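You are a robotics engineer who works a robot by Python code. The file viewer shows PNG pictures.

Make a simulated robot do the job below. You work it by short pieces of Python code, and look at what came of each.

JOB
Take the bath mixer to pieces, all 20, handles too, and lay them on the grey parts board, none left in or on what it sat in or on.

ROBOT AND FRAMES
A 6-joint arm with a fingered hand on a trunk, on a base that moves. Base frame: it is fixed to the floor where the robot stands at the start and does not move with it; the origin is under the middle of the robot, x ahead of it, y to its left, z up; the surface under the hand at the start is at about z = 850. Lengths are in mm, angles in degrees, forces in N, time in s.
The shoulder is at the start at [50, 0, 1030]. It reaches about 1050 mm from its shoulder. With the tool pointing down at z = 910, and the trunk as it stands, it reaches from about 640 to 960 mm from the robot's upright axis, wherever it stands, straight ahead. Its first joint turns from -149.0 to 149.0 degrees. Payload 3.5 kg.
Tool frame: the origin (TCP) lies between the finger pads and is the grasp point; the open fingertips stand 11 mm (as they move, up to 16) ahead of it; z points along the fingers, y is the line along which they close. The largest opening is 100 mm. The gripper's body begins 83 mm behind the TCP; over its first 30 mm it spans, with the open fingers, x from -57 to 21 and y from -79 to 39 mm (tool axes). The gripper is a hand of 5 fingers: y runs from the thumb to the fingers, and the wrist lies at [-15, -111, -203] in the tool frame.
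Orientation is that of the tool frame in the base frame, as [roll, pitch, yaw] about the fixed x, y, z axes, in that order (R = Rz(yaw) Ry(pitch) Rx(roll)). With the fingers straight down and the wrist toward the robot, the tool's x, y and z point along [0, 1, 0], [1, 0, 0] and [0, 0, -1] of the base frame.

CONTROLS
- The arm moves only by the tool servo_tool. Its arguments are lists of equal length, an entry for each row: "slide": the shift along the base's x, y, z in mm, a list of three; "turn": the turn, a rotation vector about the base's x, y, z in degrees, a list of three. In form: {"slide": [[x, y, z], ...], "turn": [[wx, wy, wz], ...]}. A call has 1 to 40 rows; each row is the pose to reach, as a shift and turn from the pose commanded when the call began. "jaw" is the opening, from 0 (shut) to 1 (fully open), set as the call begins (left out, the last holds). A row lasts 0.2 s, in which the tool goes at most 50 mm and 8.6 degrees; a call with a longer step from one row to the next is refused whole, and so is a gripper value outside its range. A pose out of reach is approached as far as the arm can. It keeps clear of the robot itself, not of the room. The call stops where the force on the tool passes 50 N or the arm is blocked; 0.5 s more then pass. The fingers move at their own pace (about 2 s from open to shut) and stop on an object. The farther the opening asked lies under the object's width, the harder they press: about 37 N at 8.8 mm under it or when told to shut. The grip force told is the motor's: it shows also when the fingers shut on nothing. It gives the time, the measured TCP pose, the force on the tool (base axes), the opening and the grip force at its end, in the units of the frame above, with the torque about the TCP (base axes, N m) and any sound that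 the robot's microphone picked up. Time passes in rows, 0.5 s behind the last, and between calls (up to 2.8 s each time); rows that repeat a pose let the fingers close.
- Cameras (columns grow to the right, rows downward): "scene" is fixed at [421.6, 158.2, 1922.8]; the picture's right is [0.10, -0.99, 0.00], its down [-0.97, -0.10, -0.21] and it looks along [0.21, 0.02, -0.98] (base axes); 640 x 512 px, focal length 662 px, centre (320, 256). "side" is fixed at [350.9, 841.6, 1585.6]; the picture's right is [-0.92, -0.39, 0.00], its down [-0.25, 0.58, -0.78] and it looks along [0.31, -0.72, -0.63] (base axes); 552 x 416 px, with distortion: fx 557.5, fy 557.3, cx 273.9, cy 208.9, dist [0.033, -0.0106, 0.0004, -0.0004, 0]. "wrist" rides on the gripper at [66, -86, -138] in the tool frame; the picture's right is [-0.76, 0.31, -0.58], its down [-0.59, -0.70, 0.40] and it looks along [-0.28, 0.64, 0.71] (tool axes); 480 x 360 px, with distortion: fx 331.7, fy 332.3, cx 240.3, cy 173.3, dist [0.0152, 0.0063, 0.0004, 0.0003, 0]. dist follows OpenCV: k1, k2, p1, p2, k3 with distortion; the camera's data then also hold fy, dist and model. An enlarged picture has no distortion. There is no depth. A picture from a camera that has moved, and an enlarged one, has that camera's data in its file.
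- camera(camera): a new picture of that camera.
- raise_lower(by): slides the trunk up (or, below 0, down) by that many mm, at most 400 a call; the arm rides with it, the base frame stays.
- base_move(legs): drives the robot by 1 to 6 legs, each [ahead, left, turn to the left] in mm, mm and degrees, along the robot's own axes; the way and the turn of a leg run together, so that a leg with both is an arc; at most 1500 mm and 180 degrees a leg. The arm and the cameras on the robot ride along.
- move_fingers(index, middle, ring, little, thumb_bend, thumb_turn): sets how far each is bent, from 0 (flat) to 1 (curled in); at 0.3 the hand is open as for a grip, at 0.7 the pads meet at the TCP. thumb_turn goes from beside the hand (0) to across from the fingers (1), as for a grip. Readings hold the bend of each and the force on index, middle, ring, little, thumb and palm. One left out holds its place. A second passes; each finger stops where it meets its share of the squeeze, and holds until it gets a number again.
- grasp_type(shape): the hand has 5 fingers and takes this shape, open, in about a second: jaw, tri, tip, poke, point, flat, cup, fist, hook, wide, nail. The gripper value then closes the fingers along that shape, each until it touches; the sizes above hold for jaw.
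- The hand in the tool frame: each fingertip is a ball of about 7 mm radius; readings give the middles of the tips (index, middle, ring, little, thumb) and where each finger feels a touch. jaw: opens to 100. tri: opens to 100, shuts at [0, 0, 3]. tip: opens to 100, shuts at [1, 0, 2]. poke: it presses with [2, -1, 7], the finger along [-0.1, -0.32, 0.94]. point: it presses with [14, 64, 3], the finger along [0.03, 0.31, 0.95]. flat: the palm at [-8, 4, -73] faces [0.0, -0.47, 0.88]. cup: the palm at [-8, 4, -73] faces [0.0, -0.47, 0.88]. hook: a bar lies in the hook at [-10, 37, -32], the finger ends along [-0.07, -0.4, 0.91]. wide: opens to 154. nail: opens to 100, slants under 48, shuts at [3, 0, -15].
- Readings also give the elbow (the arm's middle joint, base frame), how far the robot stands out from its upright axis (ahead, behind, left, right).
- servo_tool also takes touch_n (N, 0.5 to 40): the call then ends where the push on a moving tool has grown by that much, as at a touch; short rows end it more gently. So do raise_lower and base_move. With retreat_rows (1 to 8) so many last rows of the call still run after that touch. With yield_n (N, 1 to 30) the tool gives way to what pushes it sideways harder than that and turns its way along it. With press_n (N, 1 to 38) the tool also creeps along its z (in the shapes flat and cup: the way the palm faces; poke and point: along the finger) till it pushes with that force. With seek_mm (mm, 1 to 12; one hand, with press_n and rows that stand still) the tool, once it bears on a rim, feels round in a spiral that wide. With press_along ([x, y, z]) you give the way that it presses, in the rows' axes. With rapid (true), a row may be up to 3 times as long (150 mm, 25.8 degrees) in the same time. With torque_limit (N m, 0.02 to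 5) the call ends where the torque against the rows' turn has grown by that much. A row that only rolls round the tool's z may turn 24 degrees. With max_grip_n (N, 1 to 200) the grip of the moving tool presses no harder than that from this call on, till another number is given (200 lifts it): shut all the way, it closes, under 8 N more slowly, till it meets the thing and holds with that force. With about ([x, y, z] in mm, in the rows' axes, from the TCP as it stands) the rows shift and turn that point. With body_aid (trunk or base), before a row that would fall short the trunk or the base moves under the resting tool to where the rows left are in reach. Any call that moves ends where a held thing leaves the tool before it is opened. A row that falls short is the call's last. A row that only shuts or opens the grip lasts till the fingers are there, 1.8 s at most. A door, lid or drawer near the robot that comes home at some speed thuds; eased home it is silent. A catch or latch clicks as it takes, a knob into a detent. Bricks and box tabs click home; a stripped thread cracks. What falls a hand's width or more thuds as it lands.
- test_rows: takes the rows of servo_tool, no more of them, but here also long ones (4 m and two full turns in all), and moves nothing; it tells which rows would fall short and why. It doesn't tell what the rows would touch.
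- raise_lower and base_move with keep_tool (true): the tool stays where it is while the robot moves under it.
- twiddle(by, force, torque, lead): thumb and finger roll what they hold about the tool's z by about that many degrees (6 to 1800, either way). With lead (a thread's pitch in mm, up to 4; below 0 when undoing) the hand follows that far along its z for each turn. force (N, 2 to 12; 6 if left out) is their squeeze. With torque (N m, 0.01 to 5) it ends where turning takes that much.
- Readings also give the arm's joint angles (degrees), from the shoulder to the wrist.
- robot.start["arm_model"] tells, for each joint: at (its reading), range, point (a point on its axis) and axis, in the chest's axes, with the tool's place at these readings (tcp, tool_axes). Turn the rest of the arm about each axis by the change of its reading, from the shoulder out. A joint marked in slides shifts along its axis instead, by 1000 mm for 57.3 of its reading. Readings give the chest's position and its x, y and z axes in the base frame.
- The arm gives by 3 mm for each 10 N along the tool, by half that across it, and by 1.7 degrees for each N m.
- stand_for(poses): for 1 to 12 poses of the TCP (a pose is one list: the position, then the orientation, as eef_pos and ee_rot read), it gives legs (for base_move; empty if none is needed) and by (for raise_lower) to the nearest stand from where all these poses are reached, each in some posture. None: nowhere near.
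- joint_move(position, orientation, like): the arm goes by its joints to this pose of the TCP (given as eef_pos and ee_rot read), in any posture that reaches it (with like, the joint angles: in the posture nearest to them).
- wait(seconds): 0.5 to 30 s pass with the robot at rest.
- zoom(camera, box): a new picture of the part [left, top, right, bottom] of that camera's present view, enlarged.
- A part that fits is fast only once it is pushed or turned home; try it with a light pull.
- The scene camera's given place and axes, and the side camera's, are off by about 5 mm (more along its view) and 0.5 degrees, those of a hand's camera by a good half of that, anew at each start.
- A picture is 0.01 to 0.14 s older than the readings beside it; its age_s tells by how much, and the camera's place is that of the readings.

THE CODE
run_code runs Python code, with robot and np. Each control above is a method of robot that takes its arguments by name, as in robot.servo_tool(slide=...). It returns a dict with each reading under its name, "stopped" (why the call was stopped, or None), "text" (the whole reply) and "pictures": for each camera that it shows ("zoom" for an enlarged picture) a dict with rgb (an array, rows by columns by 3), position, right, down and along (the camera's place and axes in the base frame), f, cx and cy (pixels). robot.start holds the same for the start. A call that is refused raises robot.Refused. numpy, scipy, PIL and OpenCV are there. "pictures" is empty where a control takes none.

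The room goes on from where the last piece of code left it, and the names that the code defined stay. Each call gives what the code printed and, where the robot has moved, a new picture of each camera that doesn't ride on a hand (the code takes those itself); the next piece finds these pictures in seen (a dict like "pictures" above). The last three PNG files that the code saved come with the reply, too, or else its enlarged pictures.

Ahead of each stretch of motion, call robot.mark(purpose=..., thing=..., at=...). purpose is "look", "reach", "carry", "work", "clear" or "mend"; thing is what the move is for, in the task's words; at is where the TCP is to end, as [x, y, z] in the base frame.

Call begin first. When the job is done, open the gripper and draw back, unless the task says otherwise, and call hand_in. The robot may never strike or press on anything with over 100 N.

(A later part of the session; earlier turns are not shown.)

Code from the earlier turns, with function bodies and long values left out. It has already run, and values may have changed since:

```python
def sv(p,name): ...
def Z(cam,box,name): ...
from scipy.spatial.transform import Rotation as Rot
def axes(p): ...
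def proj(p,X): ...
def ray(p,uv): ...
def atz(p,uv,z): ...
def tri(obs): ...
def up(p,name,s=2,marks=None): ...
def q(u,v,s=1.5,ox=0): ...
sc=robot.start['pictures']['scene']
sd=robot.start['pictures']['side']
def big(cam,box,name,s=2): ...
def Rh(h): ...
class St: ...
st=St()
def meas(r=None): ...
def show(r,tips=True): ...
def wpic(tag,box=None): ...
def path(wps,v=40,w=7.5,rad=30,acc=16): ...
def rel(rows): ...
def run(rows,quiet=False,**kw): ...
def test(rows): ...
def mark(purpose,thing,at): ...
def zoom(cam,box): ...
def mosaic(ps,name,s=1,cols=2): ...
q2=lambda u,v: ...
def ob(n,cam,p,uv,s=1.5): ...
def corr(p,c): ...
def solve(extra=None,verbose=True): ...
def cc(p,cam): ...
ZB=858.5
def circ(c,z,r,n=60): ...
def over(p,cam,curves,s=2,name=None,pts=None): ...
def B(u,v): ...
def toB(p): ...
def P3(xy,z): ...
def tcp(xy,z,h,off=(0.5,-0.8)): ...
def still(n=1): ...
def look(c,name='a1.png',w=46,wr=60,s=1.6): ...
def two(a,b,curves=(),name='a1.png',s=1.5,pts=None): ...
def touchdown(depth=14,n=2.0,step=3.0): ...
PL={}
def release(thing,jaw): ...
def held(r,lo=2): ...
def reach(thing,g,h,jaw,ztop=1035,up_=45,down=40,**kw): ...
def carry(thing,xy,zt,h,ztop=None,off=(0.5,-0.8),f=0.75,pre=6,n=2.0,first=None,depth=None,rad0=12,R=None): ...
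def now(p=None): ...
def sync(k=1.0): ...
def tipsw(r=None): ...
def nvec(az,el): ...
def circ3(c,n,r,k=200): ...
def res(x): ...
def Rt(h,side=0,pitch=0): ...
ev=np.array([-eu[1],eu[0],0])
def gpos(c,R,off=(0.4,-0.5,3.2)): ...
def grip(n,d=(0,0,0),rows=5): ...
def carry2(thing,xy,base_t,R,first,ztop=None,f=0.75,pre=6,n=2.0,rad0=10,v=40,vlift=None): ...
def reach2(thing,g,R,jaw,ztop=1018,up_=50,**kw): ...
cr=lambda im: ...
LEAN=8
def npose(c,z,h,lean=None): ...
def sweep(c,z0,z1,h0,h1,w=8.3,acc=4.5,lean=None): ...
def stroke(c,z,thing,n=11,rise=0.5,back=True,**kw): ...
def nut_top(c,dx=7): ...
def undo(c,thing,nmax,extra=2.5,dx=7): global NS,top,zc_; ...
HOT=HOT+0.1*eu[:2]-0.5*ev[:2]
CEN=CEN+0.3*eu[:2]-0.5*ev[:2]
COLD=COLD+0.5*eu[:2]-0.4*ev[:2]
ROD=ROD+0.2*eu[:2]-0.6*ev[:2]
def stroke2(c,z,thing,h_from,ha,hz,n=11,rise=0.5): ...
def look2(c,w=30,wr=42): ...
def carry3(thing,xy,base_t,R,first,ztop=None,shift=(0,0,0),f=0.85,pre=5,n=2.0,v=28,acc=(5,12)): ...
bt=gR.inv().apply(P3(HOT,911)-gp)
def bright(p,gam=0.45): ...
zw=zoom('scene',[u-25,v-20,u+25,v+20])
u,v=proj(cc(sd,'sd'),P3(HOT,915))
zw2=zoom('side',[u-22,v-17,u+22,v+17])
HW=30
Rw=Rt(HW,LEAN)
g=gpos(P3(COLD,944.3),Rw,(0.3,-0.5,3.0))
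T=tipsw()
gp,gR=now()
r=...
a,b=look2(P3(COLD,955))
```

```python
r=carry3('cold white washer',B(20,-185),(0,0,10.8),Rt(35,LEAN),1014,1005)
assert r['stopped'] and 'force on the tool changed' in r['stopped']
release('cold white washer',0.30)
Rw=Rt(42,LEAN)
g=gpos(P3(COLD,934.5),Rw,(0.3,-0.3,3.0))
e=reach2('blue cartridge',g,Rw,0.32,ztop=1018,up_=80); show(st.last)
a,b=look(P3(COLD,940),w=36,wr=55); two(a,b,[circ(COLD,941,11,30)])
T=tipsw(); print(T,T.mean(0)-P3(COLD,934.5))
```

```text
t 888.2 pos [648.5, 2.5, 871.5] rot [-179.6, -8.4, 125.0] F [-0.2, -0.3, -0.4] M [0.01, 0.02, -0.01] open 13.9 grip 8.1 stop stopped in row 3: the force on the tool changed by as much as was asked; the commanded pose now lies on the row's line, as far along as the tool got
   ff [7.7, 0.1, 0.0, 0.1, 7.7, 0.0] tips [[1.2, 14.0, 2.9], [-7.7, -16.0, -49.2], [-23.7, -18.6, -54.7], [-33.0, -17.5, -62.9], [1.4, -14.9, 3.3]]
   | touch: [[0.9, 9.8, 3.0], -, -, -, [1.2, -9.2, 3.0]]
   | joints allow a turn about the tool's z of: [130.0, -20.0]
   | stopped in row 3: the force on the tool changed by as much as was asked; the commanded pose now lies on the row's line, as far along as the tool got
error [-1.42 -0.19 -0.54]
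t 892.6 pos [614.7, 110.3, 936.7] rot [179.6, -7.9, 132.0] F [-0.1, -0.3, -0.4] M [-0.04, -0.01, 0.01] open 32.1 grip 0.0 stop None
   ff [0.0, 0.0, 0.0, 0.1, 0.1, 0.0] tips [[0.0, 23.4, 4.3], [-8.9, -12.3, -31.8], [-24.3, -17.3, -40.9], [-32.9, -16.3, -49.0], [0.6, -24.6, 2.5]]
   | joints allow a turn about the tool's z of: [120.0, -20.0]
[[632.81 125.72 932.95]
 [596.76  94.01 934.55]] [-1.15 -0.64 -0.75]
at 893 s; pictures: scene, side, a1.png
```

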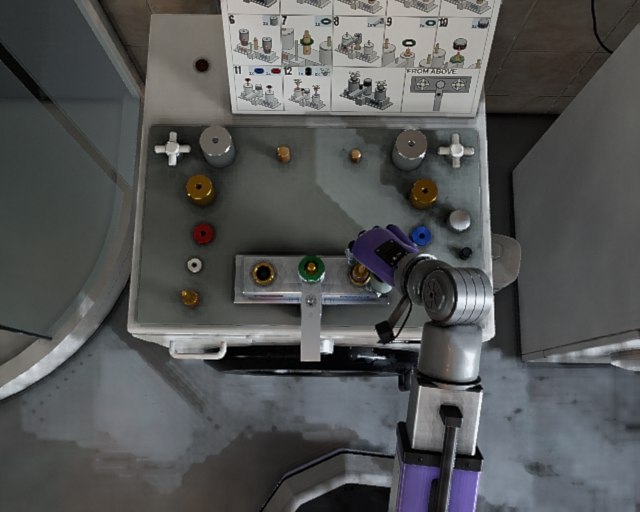

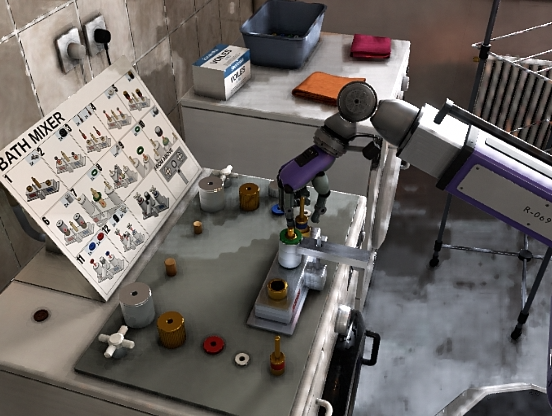

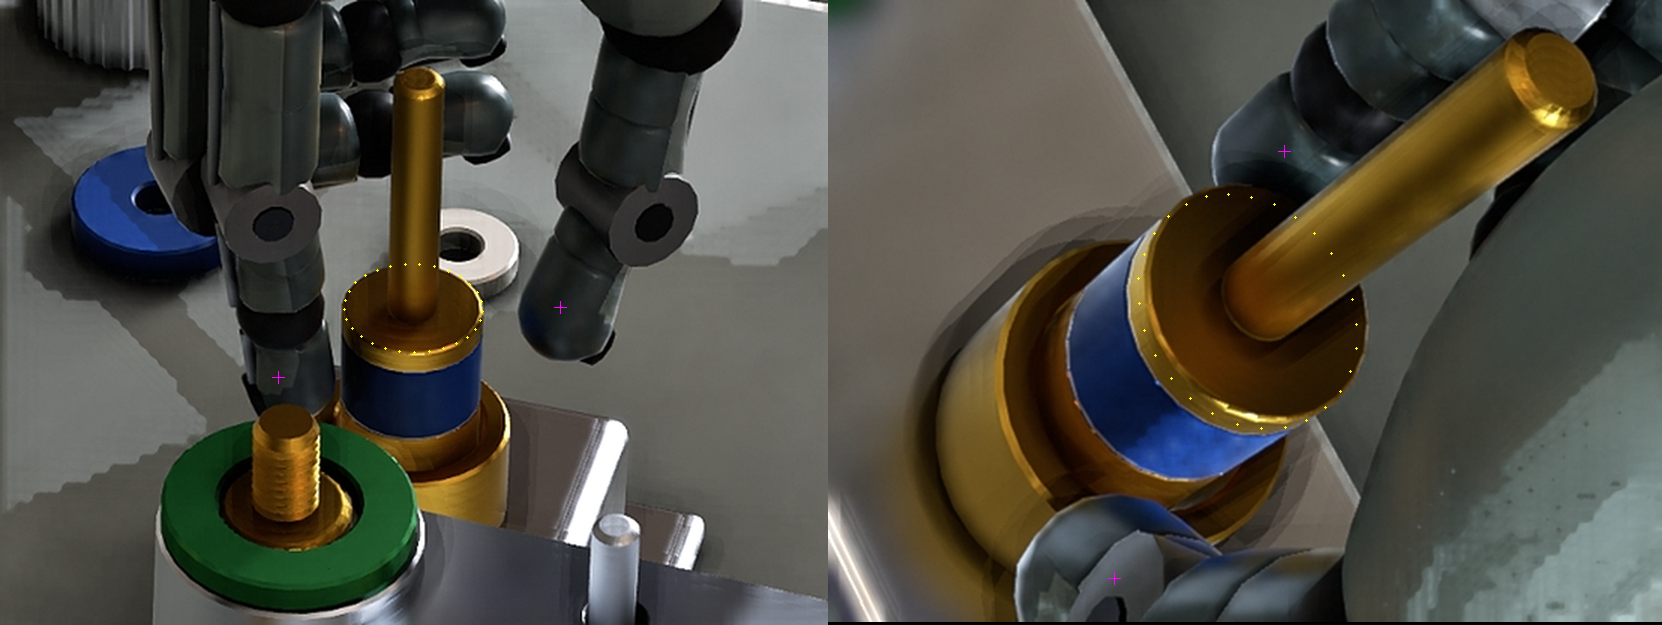

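```python
r=grip(11,[0.8,0.3,0.3]); gp,gR=now()
bt=gR.inv().apply(P3(COLD,911)-gp); print(bt)
if held(r,4):
    r=carry3('blue cartridge',B(-38,-188),bt,Rt(45,LEAN),975,968,pre=7)
a,b=look(P3(PL['blue cartridge'],885),w=44,wr=70); two(a,b,[circ(PL['blue cartridge'],ZB,11,30)])
```

```text
t 894.5 pos [615.5, 110.5, 937.0] rot [179.6, -7.8, 132.0] F [0.3, 0.5, 0.7] M [0.01, -0.02, 0.01] open 14.6 grip 10.9 stop None
   ff [12.2, 0.0, 0.0, 0.0, 11.7, 0.1] tips [[0.8, 13.1, 2.8], [-7.8, -16.9, -43.7], [-22.1, -19.7, -50.3], [-31.4, -18.0, -60.9], [0.6, -17.2, 2.8]]
   | mean force: [0.12, 0.1, -0.05]
   | touch: [[1.2, 9.0, 2.7], -, -, -, [-0.8, -11.2, 3.0]]
   | joints allow a turn about the tool's z of: [120.0, -20.0]
[-4.43 -0.   26.37]
t 899.0 pos [587.0, -6.0, 886.2] rot [179.6, -7.7, 135.2] F [-0.1, 0.7, 0.2] M [0.02, 0.05, 0.02] open 16.9 grip 10.7 stop stopped in row 4: the force on the tool changed by as much as was asked; the commanded pose now lies on the row's line, as far along as the tool got
   ff [9.9, 0.1, 0.1, 0.1, 10.2, 0.0] tips [[1.9, 16.8, 3.9], [-8.0, -15.8, -49.1], [-23.8, -19.5, -54.7], [-32.1, -16.8, -62.5], [1.5, -15.3, 3.3]]
   | touch: [[2.6, 12.7, 2.2], -, -, -, [0.6, -10.1, 2.5]]
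   | joints allow a turn about the tool's z of: [20.0, -10.0]
   | stopped in row 4: the force on the tool changed by as much as was asked; the commanded pose now lies on the row's line, as far along as the tool got
at 899 s; pictures: scene, side, a1.png
```

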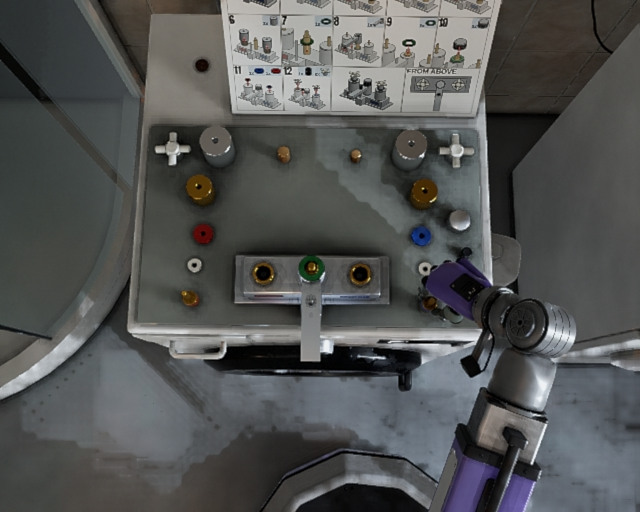

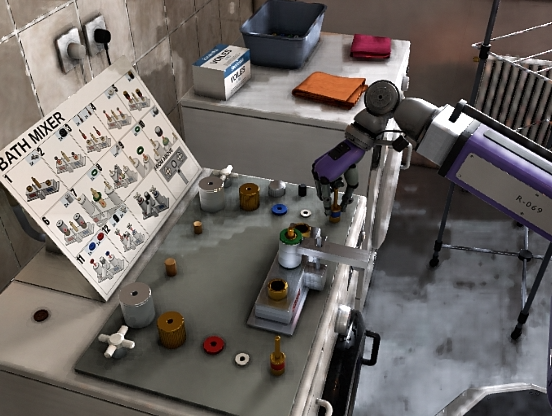

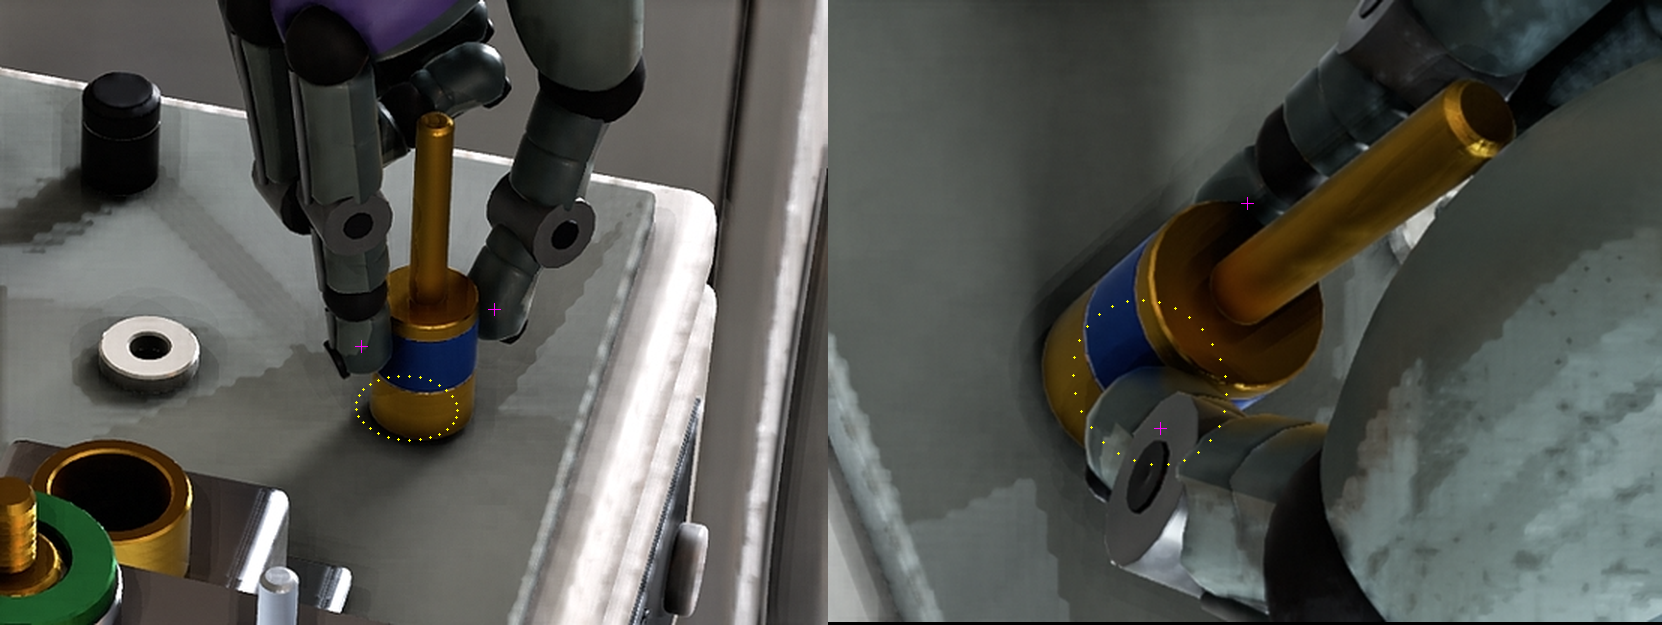

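```python
BH=np.degrees(np.arctan2((HOT-COLD)[1],(HOT-COLD)[0]))-90; print(BH,CEN,(HOT+COLD)/2,ROD)
def bodypt(a,v,b,c=None,h=None):
    c=CEN if c is None else c; h=np.radians(BH if h is None else h)
    return np.array([c[0]+a*np.cos(h)-v*np.sin(h),c[1]+a*np.sin(h)+v*np.cos(h),ZB+b])
def rect(a0,a1,v0,v1,b,step=6):
    pts=[(a,v) for a in (a0,a1) for v in np.arange(v0,v1+.1,step)]+[(a,v) for v in (v0,v1) for a in np.arange(a0,a1+.1,step/2)]
    return np.array([bodypt(a,v,b) for a,v in pts])
cv=[rect(-36,36,-123,123,6),rect(-28,28,-104,104,40),rect(-66,-28,-16,16,42,4),rect(-66,-28,-16,16,6,4)]
zb1=zoom('side',[236,215,386,340]); over(zb1,'sd',cv,2.4,'a1.png')
zb2=zoom('scene',[228,240,398,370]); over(zb2,'sc',cv,2,'a2.png')
p0=wpic('full'); over(p0,'w',cv,2.5,'a3.png')
```

```text
5.853812109468237 [608.3  184.96] [608.29 185.01] [558.79 180.01]
at 899 s; pictures: a1.png, a2.png, a3.png
```

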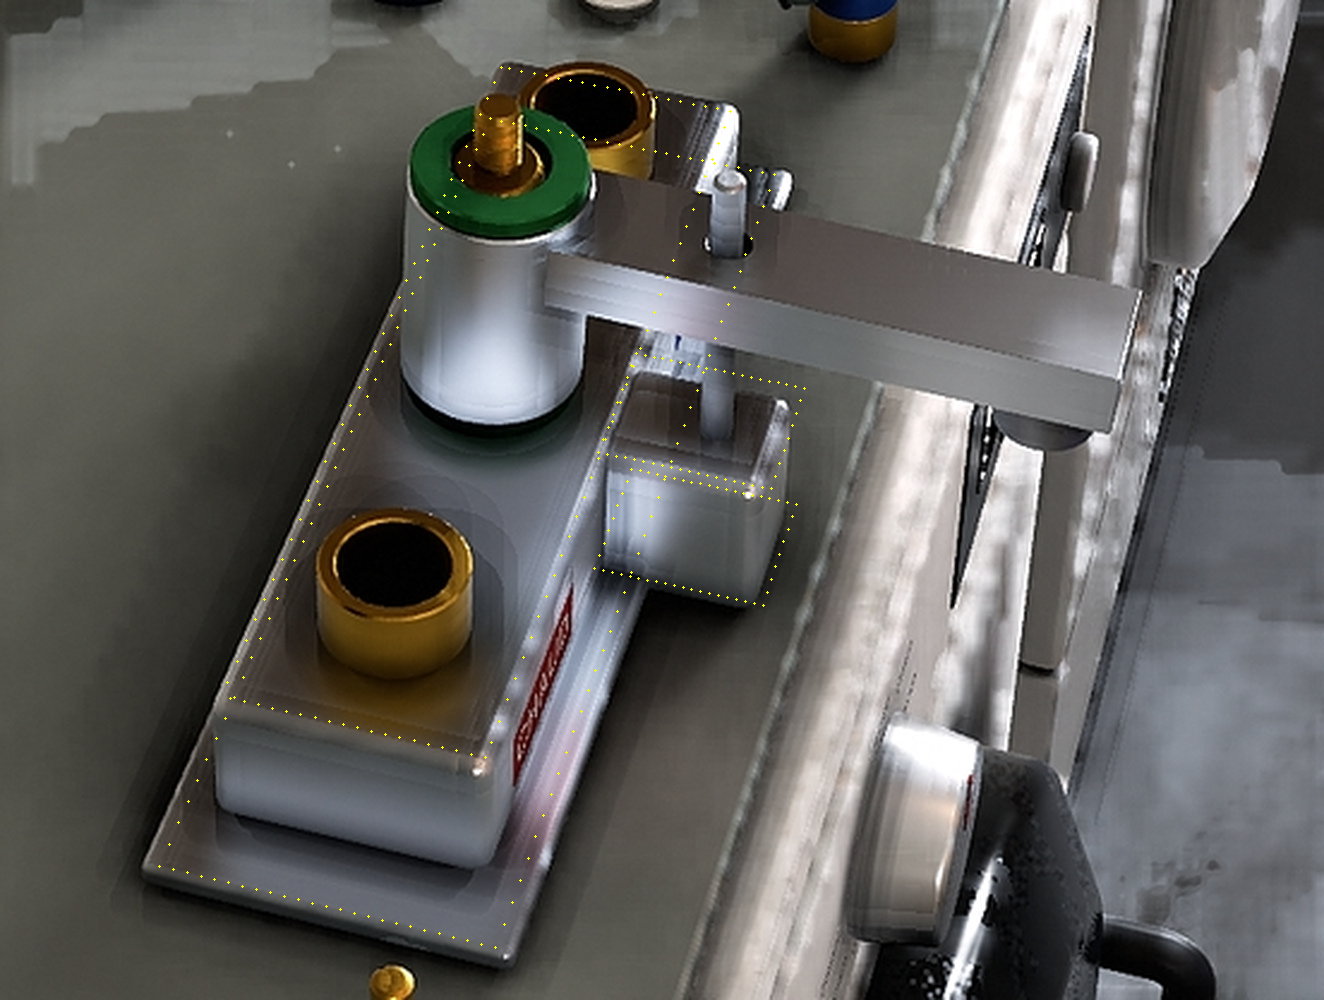

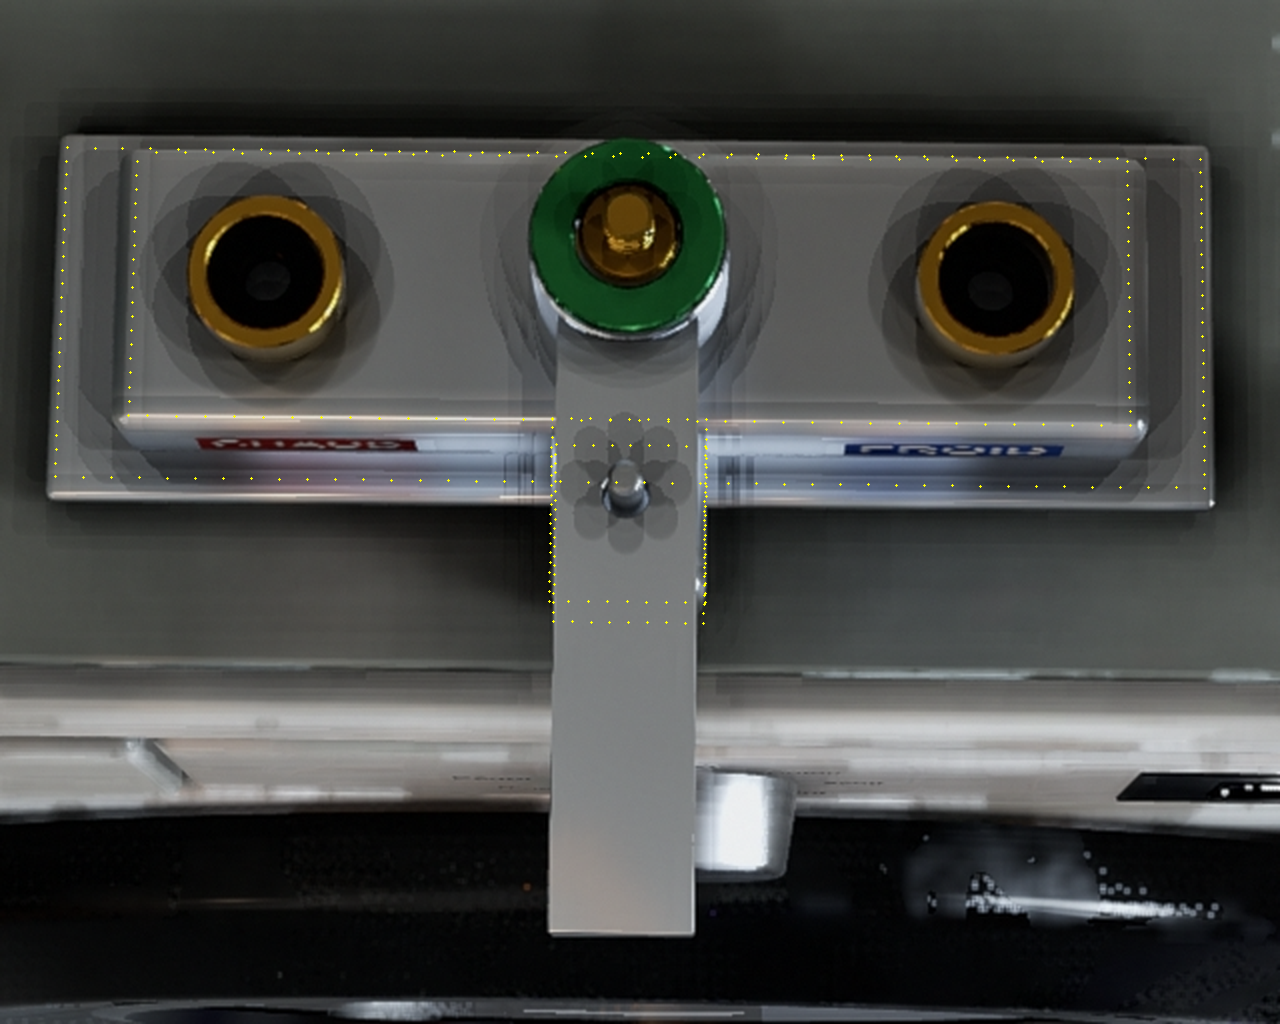

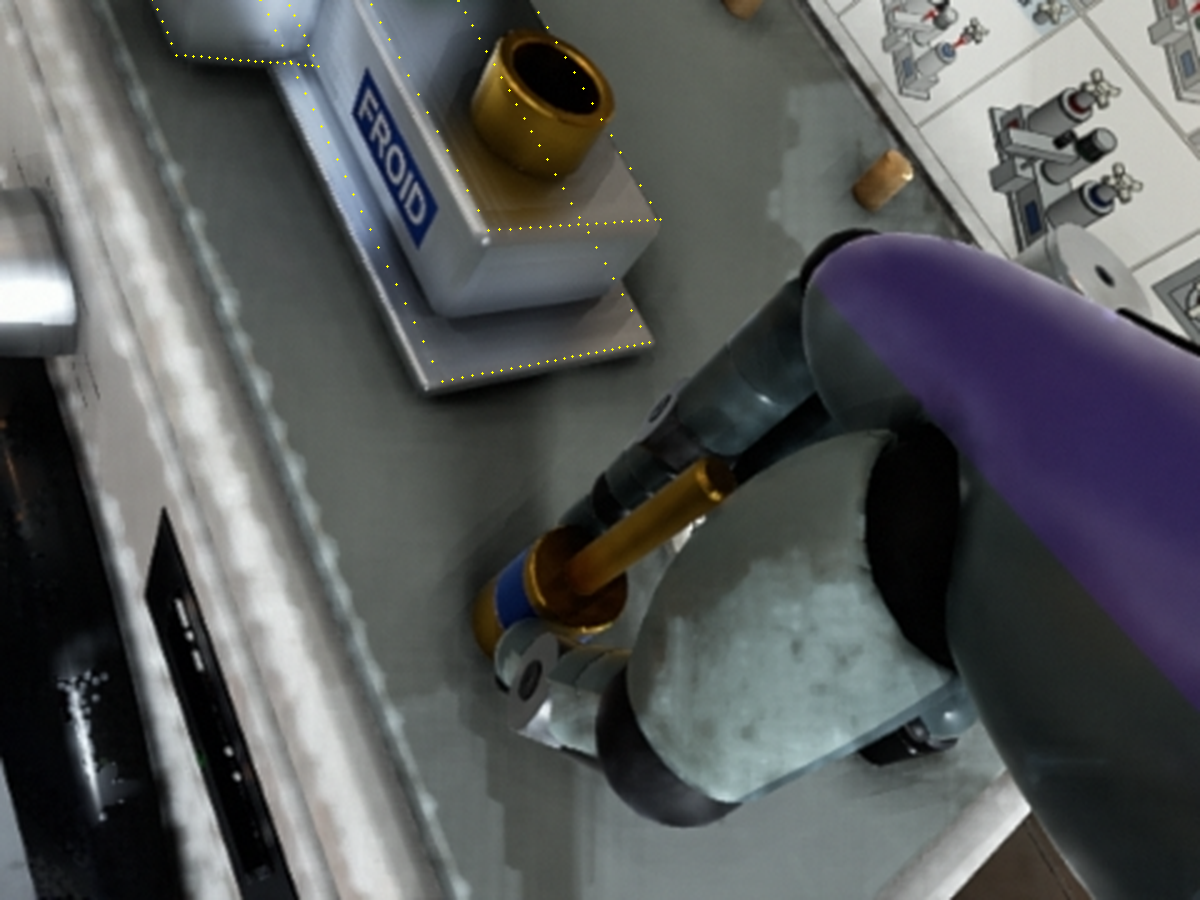

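```python
AX=np.array([0,0.6025,0.798]); WR=np.array([-15,-111,-203.])
def ik(p,R,base=(0,0),zs=950):
    w=p+R.apply(WR); d=w[:2]-np.array(base); az=np.arctan2(d[1],d[0]); rad=np.linalg.norm(d)-50; dz=w[2]-zs
    L=np.hypot(rad,dz); al=np.arctan2(dz,rad); f=np.array([np.cos(al)*np.cos(az),np.cos(al)*np.sin(az),np.sin(al)])
    return L,np.degrees(al),np.degrees(np.arccos(f@R.apply(AX))),np.degrees(az)
def rot2(x,th): t=np.radians(th); return np.array([x[0]*np.cos(t)+x[1]*np.sin(t),-x[0]*np.sin(t)+x[1]*np.cos(t)])
t_=np.linspace(0,np.pi/2,12)
OUT=np.array([(37.5+1.5*np.sin(t),1.5-1.5*np.cos(t)) for t in t_]+[(37.5+1.5*np.cos(t),4.5+1.5*np.sin(t)) for t in t_]+[(25.5+4*np.cos(t),36+4*np.sin(t)) for t in t_]+[(9,104),(5,119),(3.7,120.5),(-3.7,120.5),(-47,116),(-39,0)])
TH=np.arange(0,176,.5); ORG=[np.zeros(2)]
for t0,t1 in zip(TH[:-1],TH[1:]):
    k=np.argmin([rot2(o,(t0+t1)/2)[1] for o in OUT]); x=ORG[-1][0]+rot2(OUT[k],t0)[0]-rot2(OUT[k],t1)[0]
    ORG.append(np.array([x,-min(rot2(o,t1)[1] for o in OUT)]))
ORG=np.array(ORG)
def roll(pt,th): return np.array([np.interp(th,TH,ORG[:,0]),np.interp(th,TH,ORG[:,1])])+rot2(pt,th)
PIN=(-48,23)
for th in (0,30,60,90,106,120,135,150,160): print(th,roll(PIN,th),'com',roll((-3,22),th),'mouth',roll((0,59),th),'stud',roll((4,120.5),th))
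def pinpose(th,lean,h=None):
    a_,b_=roll(PIN,th); R=Rt(BH-90 if h is None else h,lean); return gpos(bodypt(a_,0,b_),R,(0.3,0,3)),R
best=[]
poses=[pinpose(t,l) for t,l in ((0,35),(30,35),(60,35),(90,35),(106,35),(130,15),(155,-10))]
poses+=[(bodypt(-36,0,z),Rt(BH-90)) for z in (94,180)]
for bx in range(-200,141,20):
  for by in range(0,701,25):
    for zs in range(950,1216,25):
        v=np.array([ik(p,R,(bx,by),zs) for p,R in poses])
        m=min((v[:,0].min()-490)/5,(800-v[:,0].max())/5,113-v[:,2].max())
        best.append((round(m,1),bx,by,zs,v[:,0].min().round(),v[:,0].max().round(),v[:,2].max().round()))
best.sort(reverse=True); print(best[:8])
for Y in (0,200,300,400,500): print([b_ for b_ in best if b_[2]==Y][:2])
```

```text
0 [-48.  23.] com [-3. 22.] mouth [ 0. 59.] stud [  4.  120.5]
30 [-25.01  62.87] com [13.46 39.5 ] mouth [34.56 70.04] stud [ 68.77 121.31]
60 [14.94 86.29] com [36.57 46.82] mouth [70.12 62.72] stud [125.38  90.01]
90 [61.35 87.  ] com [60.35 42.  ] mouth [97.35 39.  ] stud [158.85  35.  ]
106 [84.62 78.59] com [71.26 35.61] mouth [106.    22.53] stud [164.01   1.73]
120 [105.66  93.9 ] com [82.3  55.43] mouth [112.84  34.33] stud [164.1    0.12]
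135 [131.9 105.5] com [99.37 74.39] mouth [123.42  46.1 ] stud [164.07  -0.21]
150 [160.31 110.29] com [120.84  88.65] mouth [136.74  55.11] stud [164.03  -0.15]
160 [179.52 109.3 ] com [136.89  94.85] mouth [146.73  59.06] stud [164.   -0.1]
[(np.float64(5.5), 60, 700, 1175, np.float64(522.0), np.float64(772.0), np.float64(77.0)), (np.float64(5.4), 80, 700, 1200, np.float64(517.0), np.float64(755.0), np.float64(75.0)), (np.float64(5.4), 60, 700, 1200, np.float64(529.0), np.float64(773.0), np.float64(76.0)), (np.float64(5.3), 60, 700, 1150, np.float64(516.0), np.float64(773.0), np.float64(79.0)), (np.float64(4.3), 60, 700, 1125, np.float64(512.0), np.float64(774.0), np.float64(80.0)), (np.float64(4.2), 60, 675, 1200, np.float64(511.0), np.float64(761.0), np.float64(77.0)), (np.float64(4.2), 40, 675, 1175, np.float64(517.0), np.float64(779.0), np.float64(79.0)), (np.float64(4.1), 40, 675, 1200, np.float64(524.0), np.float64(779.0), np.float64(77.0))]
[(np.float64(-2.1), 0, 0, 1200, np.float64(480.0), np.float64(798.0), np.float64(107.0)), (np.float64(-3.2), -20, 0, 1175, np.float64(488.0), np.float64(816.0), np.float64(108.0))]
[(np.float64(-4.8), -80, 200, 1175, np.float64(474.0), np.float64(824.0), np.float64(99.0)), (np.float64(-4.9), -80, 200, 1200, np.float64(482.0), np.float64(825.0), np.float64(98.0))]
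[(np.float64(-3.4), -80, 300, 1200, np.float64(477.0), np.float64(817.0), np.float64(94.0)), (np.float64(-4.2), -80, 300, 1175, np.float64(469.0), np.float64(817.0), np.float64(95.0))]
[(np.float64(-3.6), -60, 400, 1200, np.float64(472.0), np.float64(801.0), np.float64(89.0)), (np.float64(-4.2), -80, 400, 1200, np.float64(490.0), np.float64(821.0), np.float64(90.0))]
[(np.float64(-0.6), -40, 500, 1200, np.float64(487.0), np.float64(798.0), np.float64(85.0)), (np.float64(-2.1), -40, 500, 1175, np.float64(479.0), np.float64(797.0), np.float64(87.0))]
at 899 s; pictures: none, as the robot has not moved
```

```python
release('blue cartridge',0.38)
mark('clear','blue cartridge',st.p+[0,0,250])
r=robot.raise_lower(by=250); st.last=r; show(r); print(r['chest position'],r['trunk travel left (down, up)'])
st.p=(now()[0]+meas()[0])/2
HS=BH-90
def T_(rows): print(robot.test_rows(**rel(rows))['text'].split('\n')[0])
T_([(P3(CEN,1040),Rt(-20)),(P3(CEN,1020),Rt(HS)),(P3(CEN,964),Rt(HS)),(P3(CEN,1010),Rt(HS)),(P3(B(140,245),930),Rt(-60)),(P3(B(140,245),870),Rt(-50))])
T_([(P3(CEN,1040),Rt(-20)),(bodypt(-36,0,94),Rt(HS)),(bodypt(-36,0,185),Rt(HS)),(P3(B(44,245),1000),Rt(HS)),(P3(B(44,245),895),Rt(HS,18))])
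T_([(P3(CEN,1040),Rt(-20))]+[pinpose(t,l) for t,l in ((0,30),(30,32),(60,35),(90,38),(106,42),(120,28),(135,13),(150,-2),(160,-12))])
```

```text
t 907.6 pos [587.2, -4.6, 1134.3] rot [179.7, -7.7, 135.1] F [0.3, 0.1, -0.5] M [0.02, 0.01, -0.03] open 31.9 grip 0.1 stop None
   ff [0.0, 0.0, 0.0, 0.0, 0.1, 0.0] tips [[-0.3, 26.1, 4.0], [-9.1, -11.8, -31.6], [-24.7, -17.4, -40.6], [-33.4, -16.0, -49.1], [1.4, -27.5, 2.3]]
[0.9, 0.4, 1199.6] [-695.0, 15.0]
would fall short: row 1, 2, 3, 4 (row 1: joint 3 at its end (1 is at the shoulder); short by 165.0 mm and 50.0 degrees; another posture of the arm reaches the last pose; with body_aid the robot looks for a place from which the rows are in reach)
would fall short: row 1, 2, 3, 4 (row 1: joint 3 at its end (1 is at the shoulder); short by 165.0 mm and 50.0 degrees; another posture of the arm reaches the last pose; with body_aid the robot looks for a place from which the rows are in reach)
would fall short: row 1, 2, 3, 4, 5, 6, 7, 8 (row 1: joint 3 at its end (1 is at the shoulder); short by 165.0 mm and 50.0 degrees; another posture of the arm reaches the last pose; with body_aid the robot looks for a place from which the rows are in reach)
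at 908 s; pictures: scene, side
```

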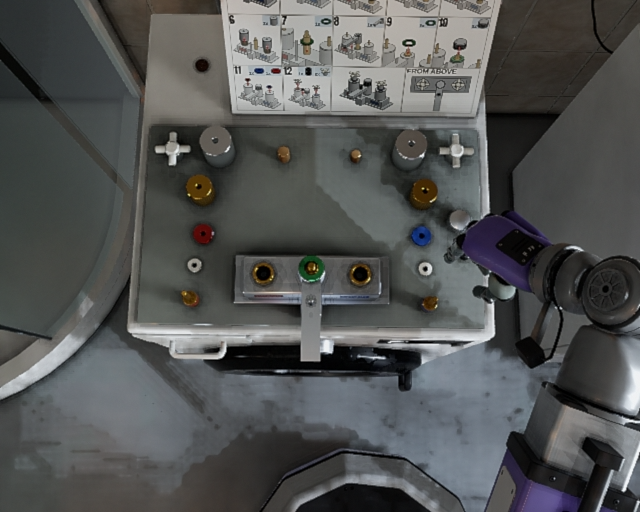

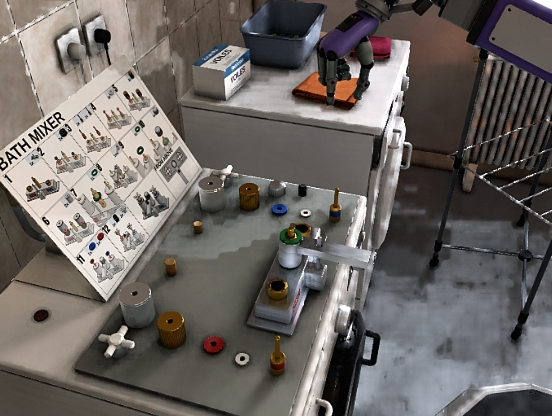

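```python
def wline(p0,R0,p1,R1,n=6,bulge=12):
    w0,w1=p0+R0.apply(WR),p1+R1.apply(WR); rv=(R1*R0.inv()).as_rotvec(); out=[]
    for t in np.linspace(0,1,n+1)[1:]:
        R=Rot.from_rotvec(rv*t)*R0; w=w0+(w1-w0)*t; w[:2]+=w[:2]/np.linalg.norm(w[:2])*bulge*np.sin(np.pi*t); out.append((w-R.apply(WR),R))
    return out
def lens(rows,zs=1200): v=np.array([ik(p,R,(0,0),zs) for p,R in rows]); return 'L %.0f..%.0f j6 max %.0f'%(v[:,0].min(),v[:,0].max(),v[:,2].max())
Rg=Rt(HS); gW=gpos(P3(CEN,961.3),Rg,(0.3,-0.3,3.3))
via=wline(st.p,st.R,P3(gW[:2],1010),Rg)
rows=path(via+[(gW+[0,0,1],None)],rad=[40]*5+[20],acc=(16,8),w=8)
print(len(rows),lens(rows)); T_(rows)
T_(via+[(gW,Rg),(P3(CEN,1000),Rg),(P3(B(140,245),950),Rt(-75)),(P3(B(140,245),870),Rt(-70))])
T_(via+[(bodypt(-36,0,94),Rt(HS)),(bodypt(-36,0,185),Rt(HS)),(P3(B(44,245),1000),Rt(HS)),(P3(B(44,245),895),Rt(HS,18)),(P3(B(44,245),895),Rt(HS,-18))])
T_(via+[pinpose(t,l) for t,l in ((0,30),(30,32),(60,35),(90,38),(106,42),(120,28),(135,13),(150,-2),(160,-12))])
print(lens([pinpose(t,l) for t,l in ((0,30),(30,32),(60,35),(90,38),(106,42),(120,28),(135,13),(150,-2),(160,-12))]))
```

```text
21 L 514..602 j6 max 102
every row is in reach
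would fall short: row 9, 10 (row 9: joint 3 at its end (1 is at the shoulder); short by 22.0 mm and 1.0 degrees; no clear posture reaches the last pose from here; it does with the base 71.0 mm ahead and 71.0 to the left; it does with the tool turned by [27.0, -13.0, 0.0] degrees about the base axes; with body_aid the robot looks for a place from which the rows are in reach)
would fall short: row 11 (row 11: joint 3, 5 at its end (1 is at the shoulder); short by 1.0 mm and 4.0 degrees; no clear posture reaches the last pose from here; it does with the base 71.0 mm ahead and 71.0 to the left; it does with the tool turned by [22.0, -19.0, -7.0] degrees about the base axes; with body_aid the robot looks for a place from which the rows are in reach)
every row is in reach
L 488..814 j6 max 107
at 908 s; pictures: scene, side
```

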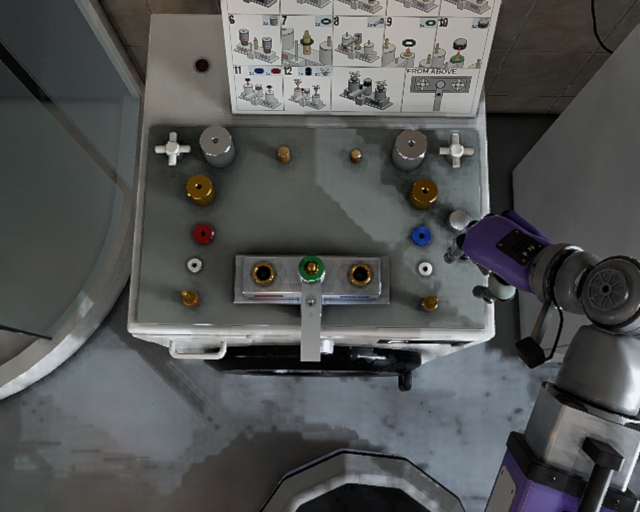

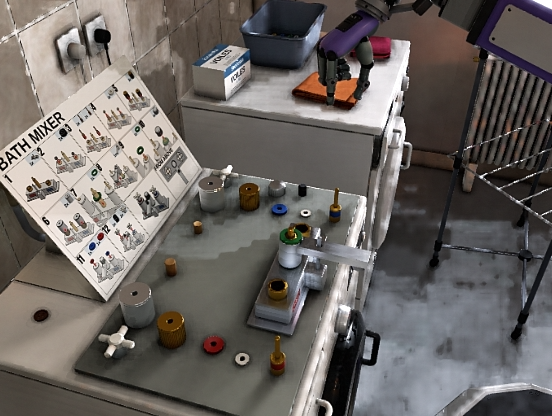

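```python
qq=lambda u,v:q(u,v,2.4)
for nm,pa_,pb_ in (('tipL',q2(550,935),qq(1122,383)),('tipR',q2(695,935),qq(1143,292))):
    x,_=tri([(cc(zb2,'sc'),pa_),(cc(zb1,'sd'),pb_)]); print(nm,x,toB(x),_)
def onplane(p,cam,uv,vv):
    o,d=ray(cc(p,cam),uv); n=ev; t=((bodypt(0,vv,0)-o)@n)/(d@n); x=o+t*d; return toB(x),x[2]
print('arm underside corner',onplane(zb1,'sd',qq(1111,432),14))
print('aerator front bottom',onplane(zb1,'sd',qq(1035,451),11),'left',onplane(zb1,'sd',qq(996,420),3),'right',onplane(zb1,'sd',qq(1089,432),-3))
print('hub bottom',onplane(zb1,'sd',qq(488,424),18),'washer bottom',onplane(zb1,'sd',qq(488,438),17.5),'hub top',onplane(zb1,'sd',qq(497,241),17.5))
print('rod top',onplane(zb1,'sd',qq(729,181),0),'stud top',onplane(zb1,'sd',qq(498,106),0))
HP=BH+90
T_([(P3(CEN,1020),Rt(70)),(P3(CEN,964),Rt(80)),(P3(CEN,1000),Rt(80)),(P3(B(-20,-245),950),Rt(60)),(P3(B(-20,-245),870),Rt(55))])
T_([(P3(CEN,1020),Rt(70)),(bodypt(-36,0,94),Rt(HP)),(bodypt(-36,0,185),Rt(HP)),(P3(B(44,245),1000),Rt(HP)),(P3(B(44,245),895),Rt(HP,-18))])
T_([(P3(CEN,1020),Rt(70)),(bodypt(-36,0,94),Rt(HP,-8)),(bodypt(-36,0,185),Rt(HP,-8)),(P3(B(44,245),1000),Rt(HP,-8)),(P3(B(44,245),895),Rt(HP,-26))])
```

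```text
tipL [471.31 184.7  949.43] [-136.44   12.34] [0.3, 0.3]
tipR [474.51 156.89 949.55] [-136.01  -15.65] [0.4, 0.4]
arm underside corner (array([-135.33,   13.  ]), np.float64(935.8854327661361))
aerator front bottom (array([-120.13,   10.  ]), np.float64(923.0905588609431)) left (array([-110.44,    2.  ]), np.float64(921.7611737760632)) right (array([-129.39,   -4.  ]), np.float64(918.0452885899603))
hub bottom (array([-3.83, 17.  ]), np.float64(903.9190722954602)) washer bottom (array([-3.73, 16.5 ]), np.float64(899.1795566915602)) hub top (array([-5.09, 16.5 ]), np.float64(957.1363041412682))
rod top (array([-49.87,  -1.  ]), np.float64(970.5798444411125)) stud top (array([-0., -1.]), np.float64(978.554450981075))
every row is in reach
would fall short: row 3, 4 (row 3: the arm would meet the robot's body; short by 27.0 mm and 0.0 degrees; another posture of the arm reaches the last pose; with body_aid the robot looks for a place from which the rows are in reach)
every row is in reach
at 908 s; pictures: scene, side
```

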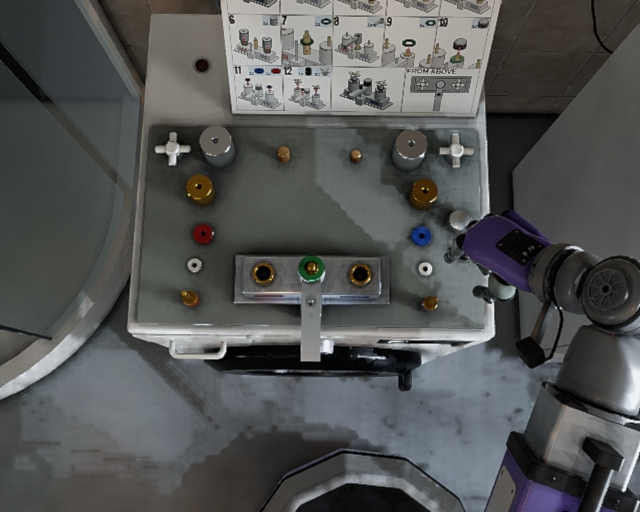

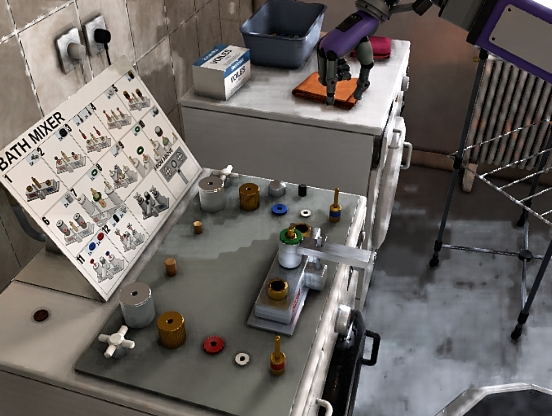

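```python
Rg=Rt(50,0,1.5); g=gpos(P3(CEN,961.0),Rg,(0.3,-0.3,3.6))
mark('reach','upper green washer',g)
rows=path([(P3(0.2*st.p[:2]+0.8*g[:2],1040),Rg),(g+[0,0,35],None),(g,None)],rad=[70,18],acc=(16,7))
print(lens(rows)); T_(rows)
r=run(rows,jaw=0.48)
a,b=look(P3(CEN,962),w=34,wr=52); two(a,b,[circ(CEN,962.5,18.5,40),circ(CEN,958,19.5,40)])
T=tipsw(); print(T,T.mean(0)-P3(CEN,961),meas()[0]-g)
```

```text
L 494..515 j6 max 87
every row is in reach
t 910.0 pos [609.0, 186.2, 965.1] rot [178.7, -0.2, 139.8] F [0.5, -0.1, 0.6] M [-0.01, -0.02, -0.03] open 52.5 grip 0.0 stop None
   ff [0.0, 0.0, 0.1, 0.0, 0.0, 0.1] tips [[-0.4, 31.3, 3.8], [-9.1, -11.8, -31.6], [-24.7, -17.4, -40.6], [-33.4, -16.0, -49.1], [0.0, -31.7, 2.7]]
   | joints allow a turn about the tool's z of: [10.0, -100.0]
[[629.92 207.98 962.3 ]
 [588.92 160.13 962.  ]] [ 1.12 -0.91  1.15] [0.34 1.27 0.49]
at 910 s; pictures: scene, side, a1.png
```

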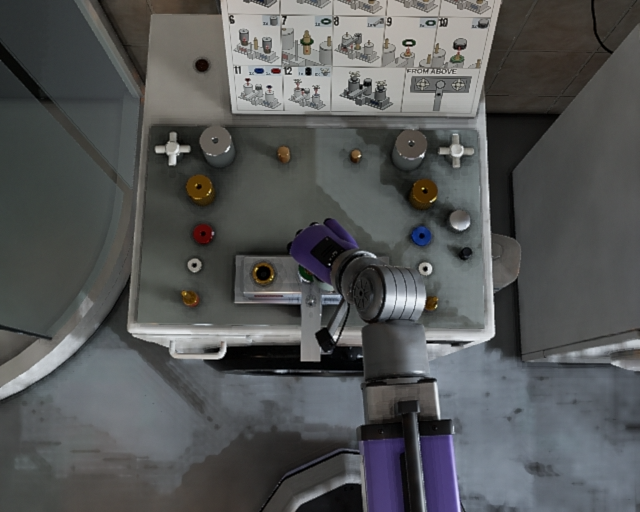

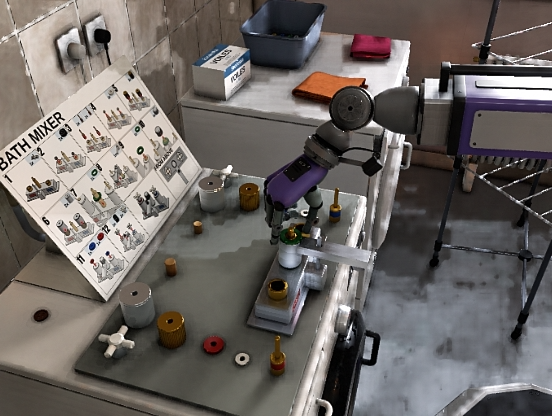

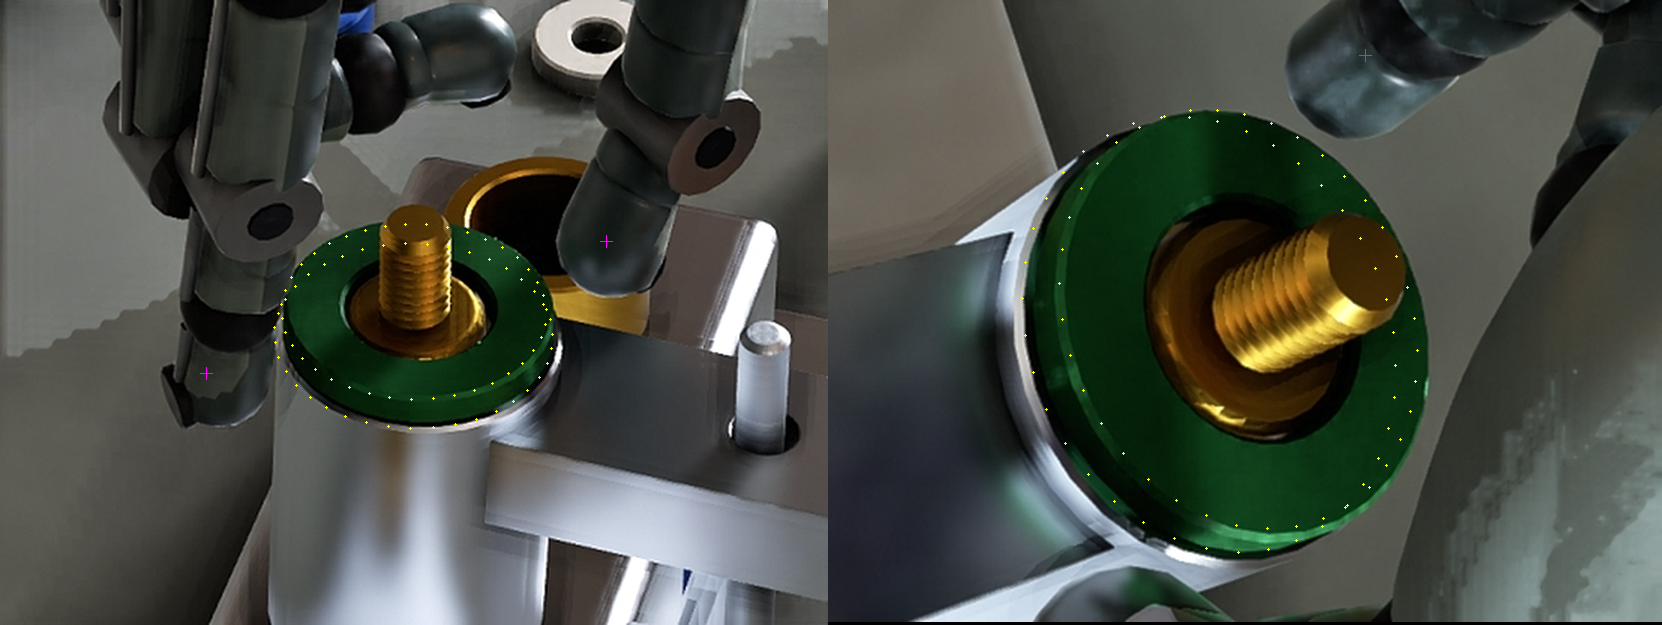

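```python
r=grip(8,[-0.6,0.4,-1.5]); gp,gR=now(); print(gp,tipsw())
mark('work','upper green washer',st.p+[0,0,11])
if held(r,2.5): r=run(path([(st.p+[0,0,11],None)],v=5,acc=3))
a,b=look(P3(CEN,966),w=34,wr=52); two(a,b,[circ(CEN,958,19.5,40)])
```

```text
t 911.5 pos [608.2, 185.2, 965.3] rot [178.7, -0.2, 139.8] F [-1.8, -2.1, 2.1] M [-0.02, 0.02, -0.01] open 35.3 grip 7.8 stop None
   ff [5.4, 0.1, 0.0, 0.0, 8.2, 0.0] tips [[0.1, 25.3, 2.9], [-7.5, -14.7, -39.1], [-22.8, -17.9, -46.8], [-32.2, -17.3, -56.1], [-0.3, -21.1, 2.6]]
   | mean force: [-0.77, -0.9, 0.53]
   | touch: [[0.0, 20.7, 4.5], -, -, -, [0.2, -16.6, 3.5]]
   | joints allow a turn about the tool's z of: [10.0, -100.0]
[607.28 183.92 965.33] [[623.57 203.35 963.  ]
 [593.94 167.65 962.26]]
t 912.8 pos [608.1, 185.9, 975.1] rot [178.7, -0.2, 139.8] F [0.8, 0.0, 0.2] M [-0.02, -0.03, 0.03] open 31.9 grip 8.3 stop None
   ff [6.8, 0.0, 0.0, 0.0, 6.8, 0.1] tips [[0.1, 25.6, 4.0], [-7.9, -15.6, -48.1], [-22.9, -20.0, -53.5], [-31.7, -16.3, -63.0], [-0.4, -19.6, 2.2]]
   | touch: [[-0.2, 22.0, 3.9], -, -, -, [0.6, -15.6, 2.5]]
   | joints allow a turn about the tool's z of: [10.0, -100.0]
at 913 s; pictures: scene, side, a1.png
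```

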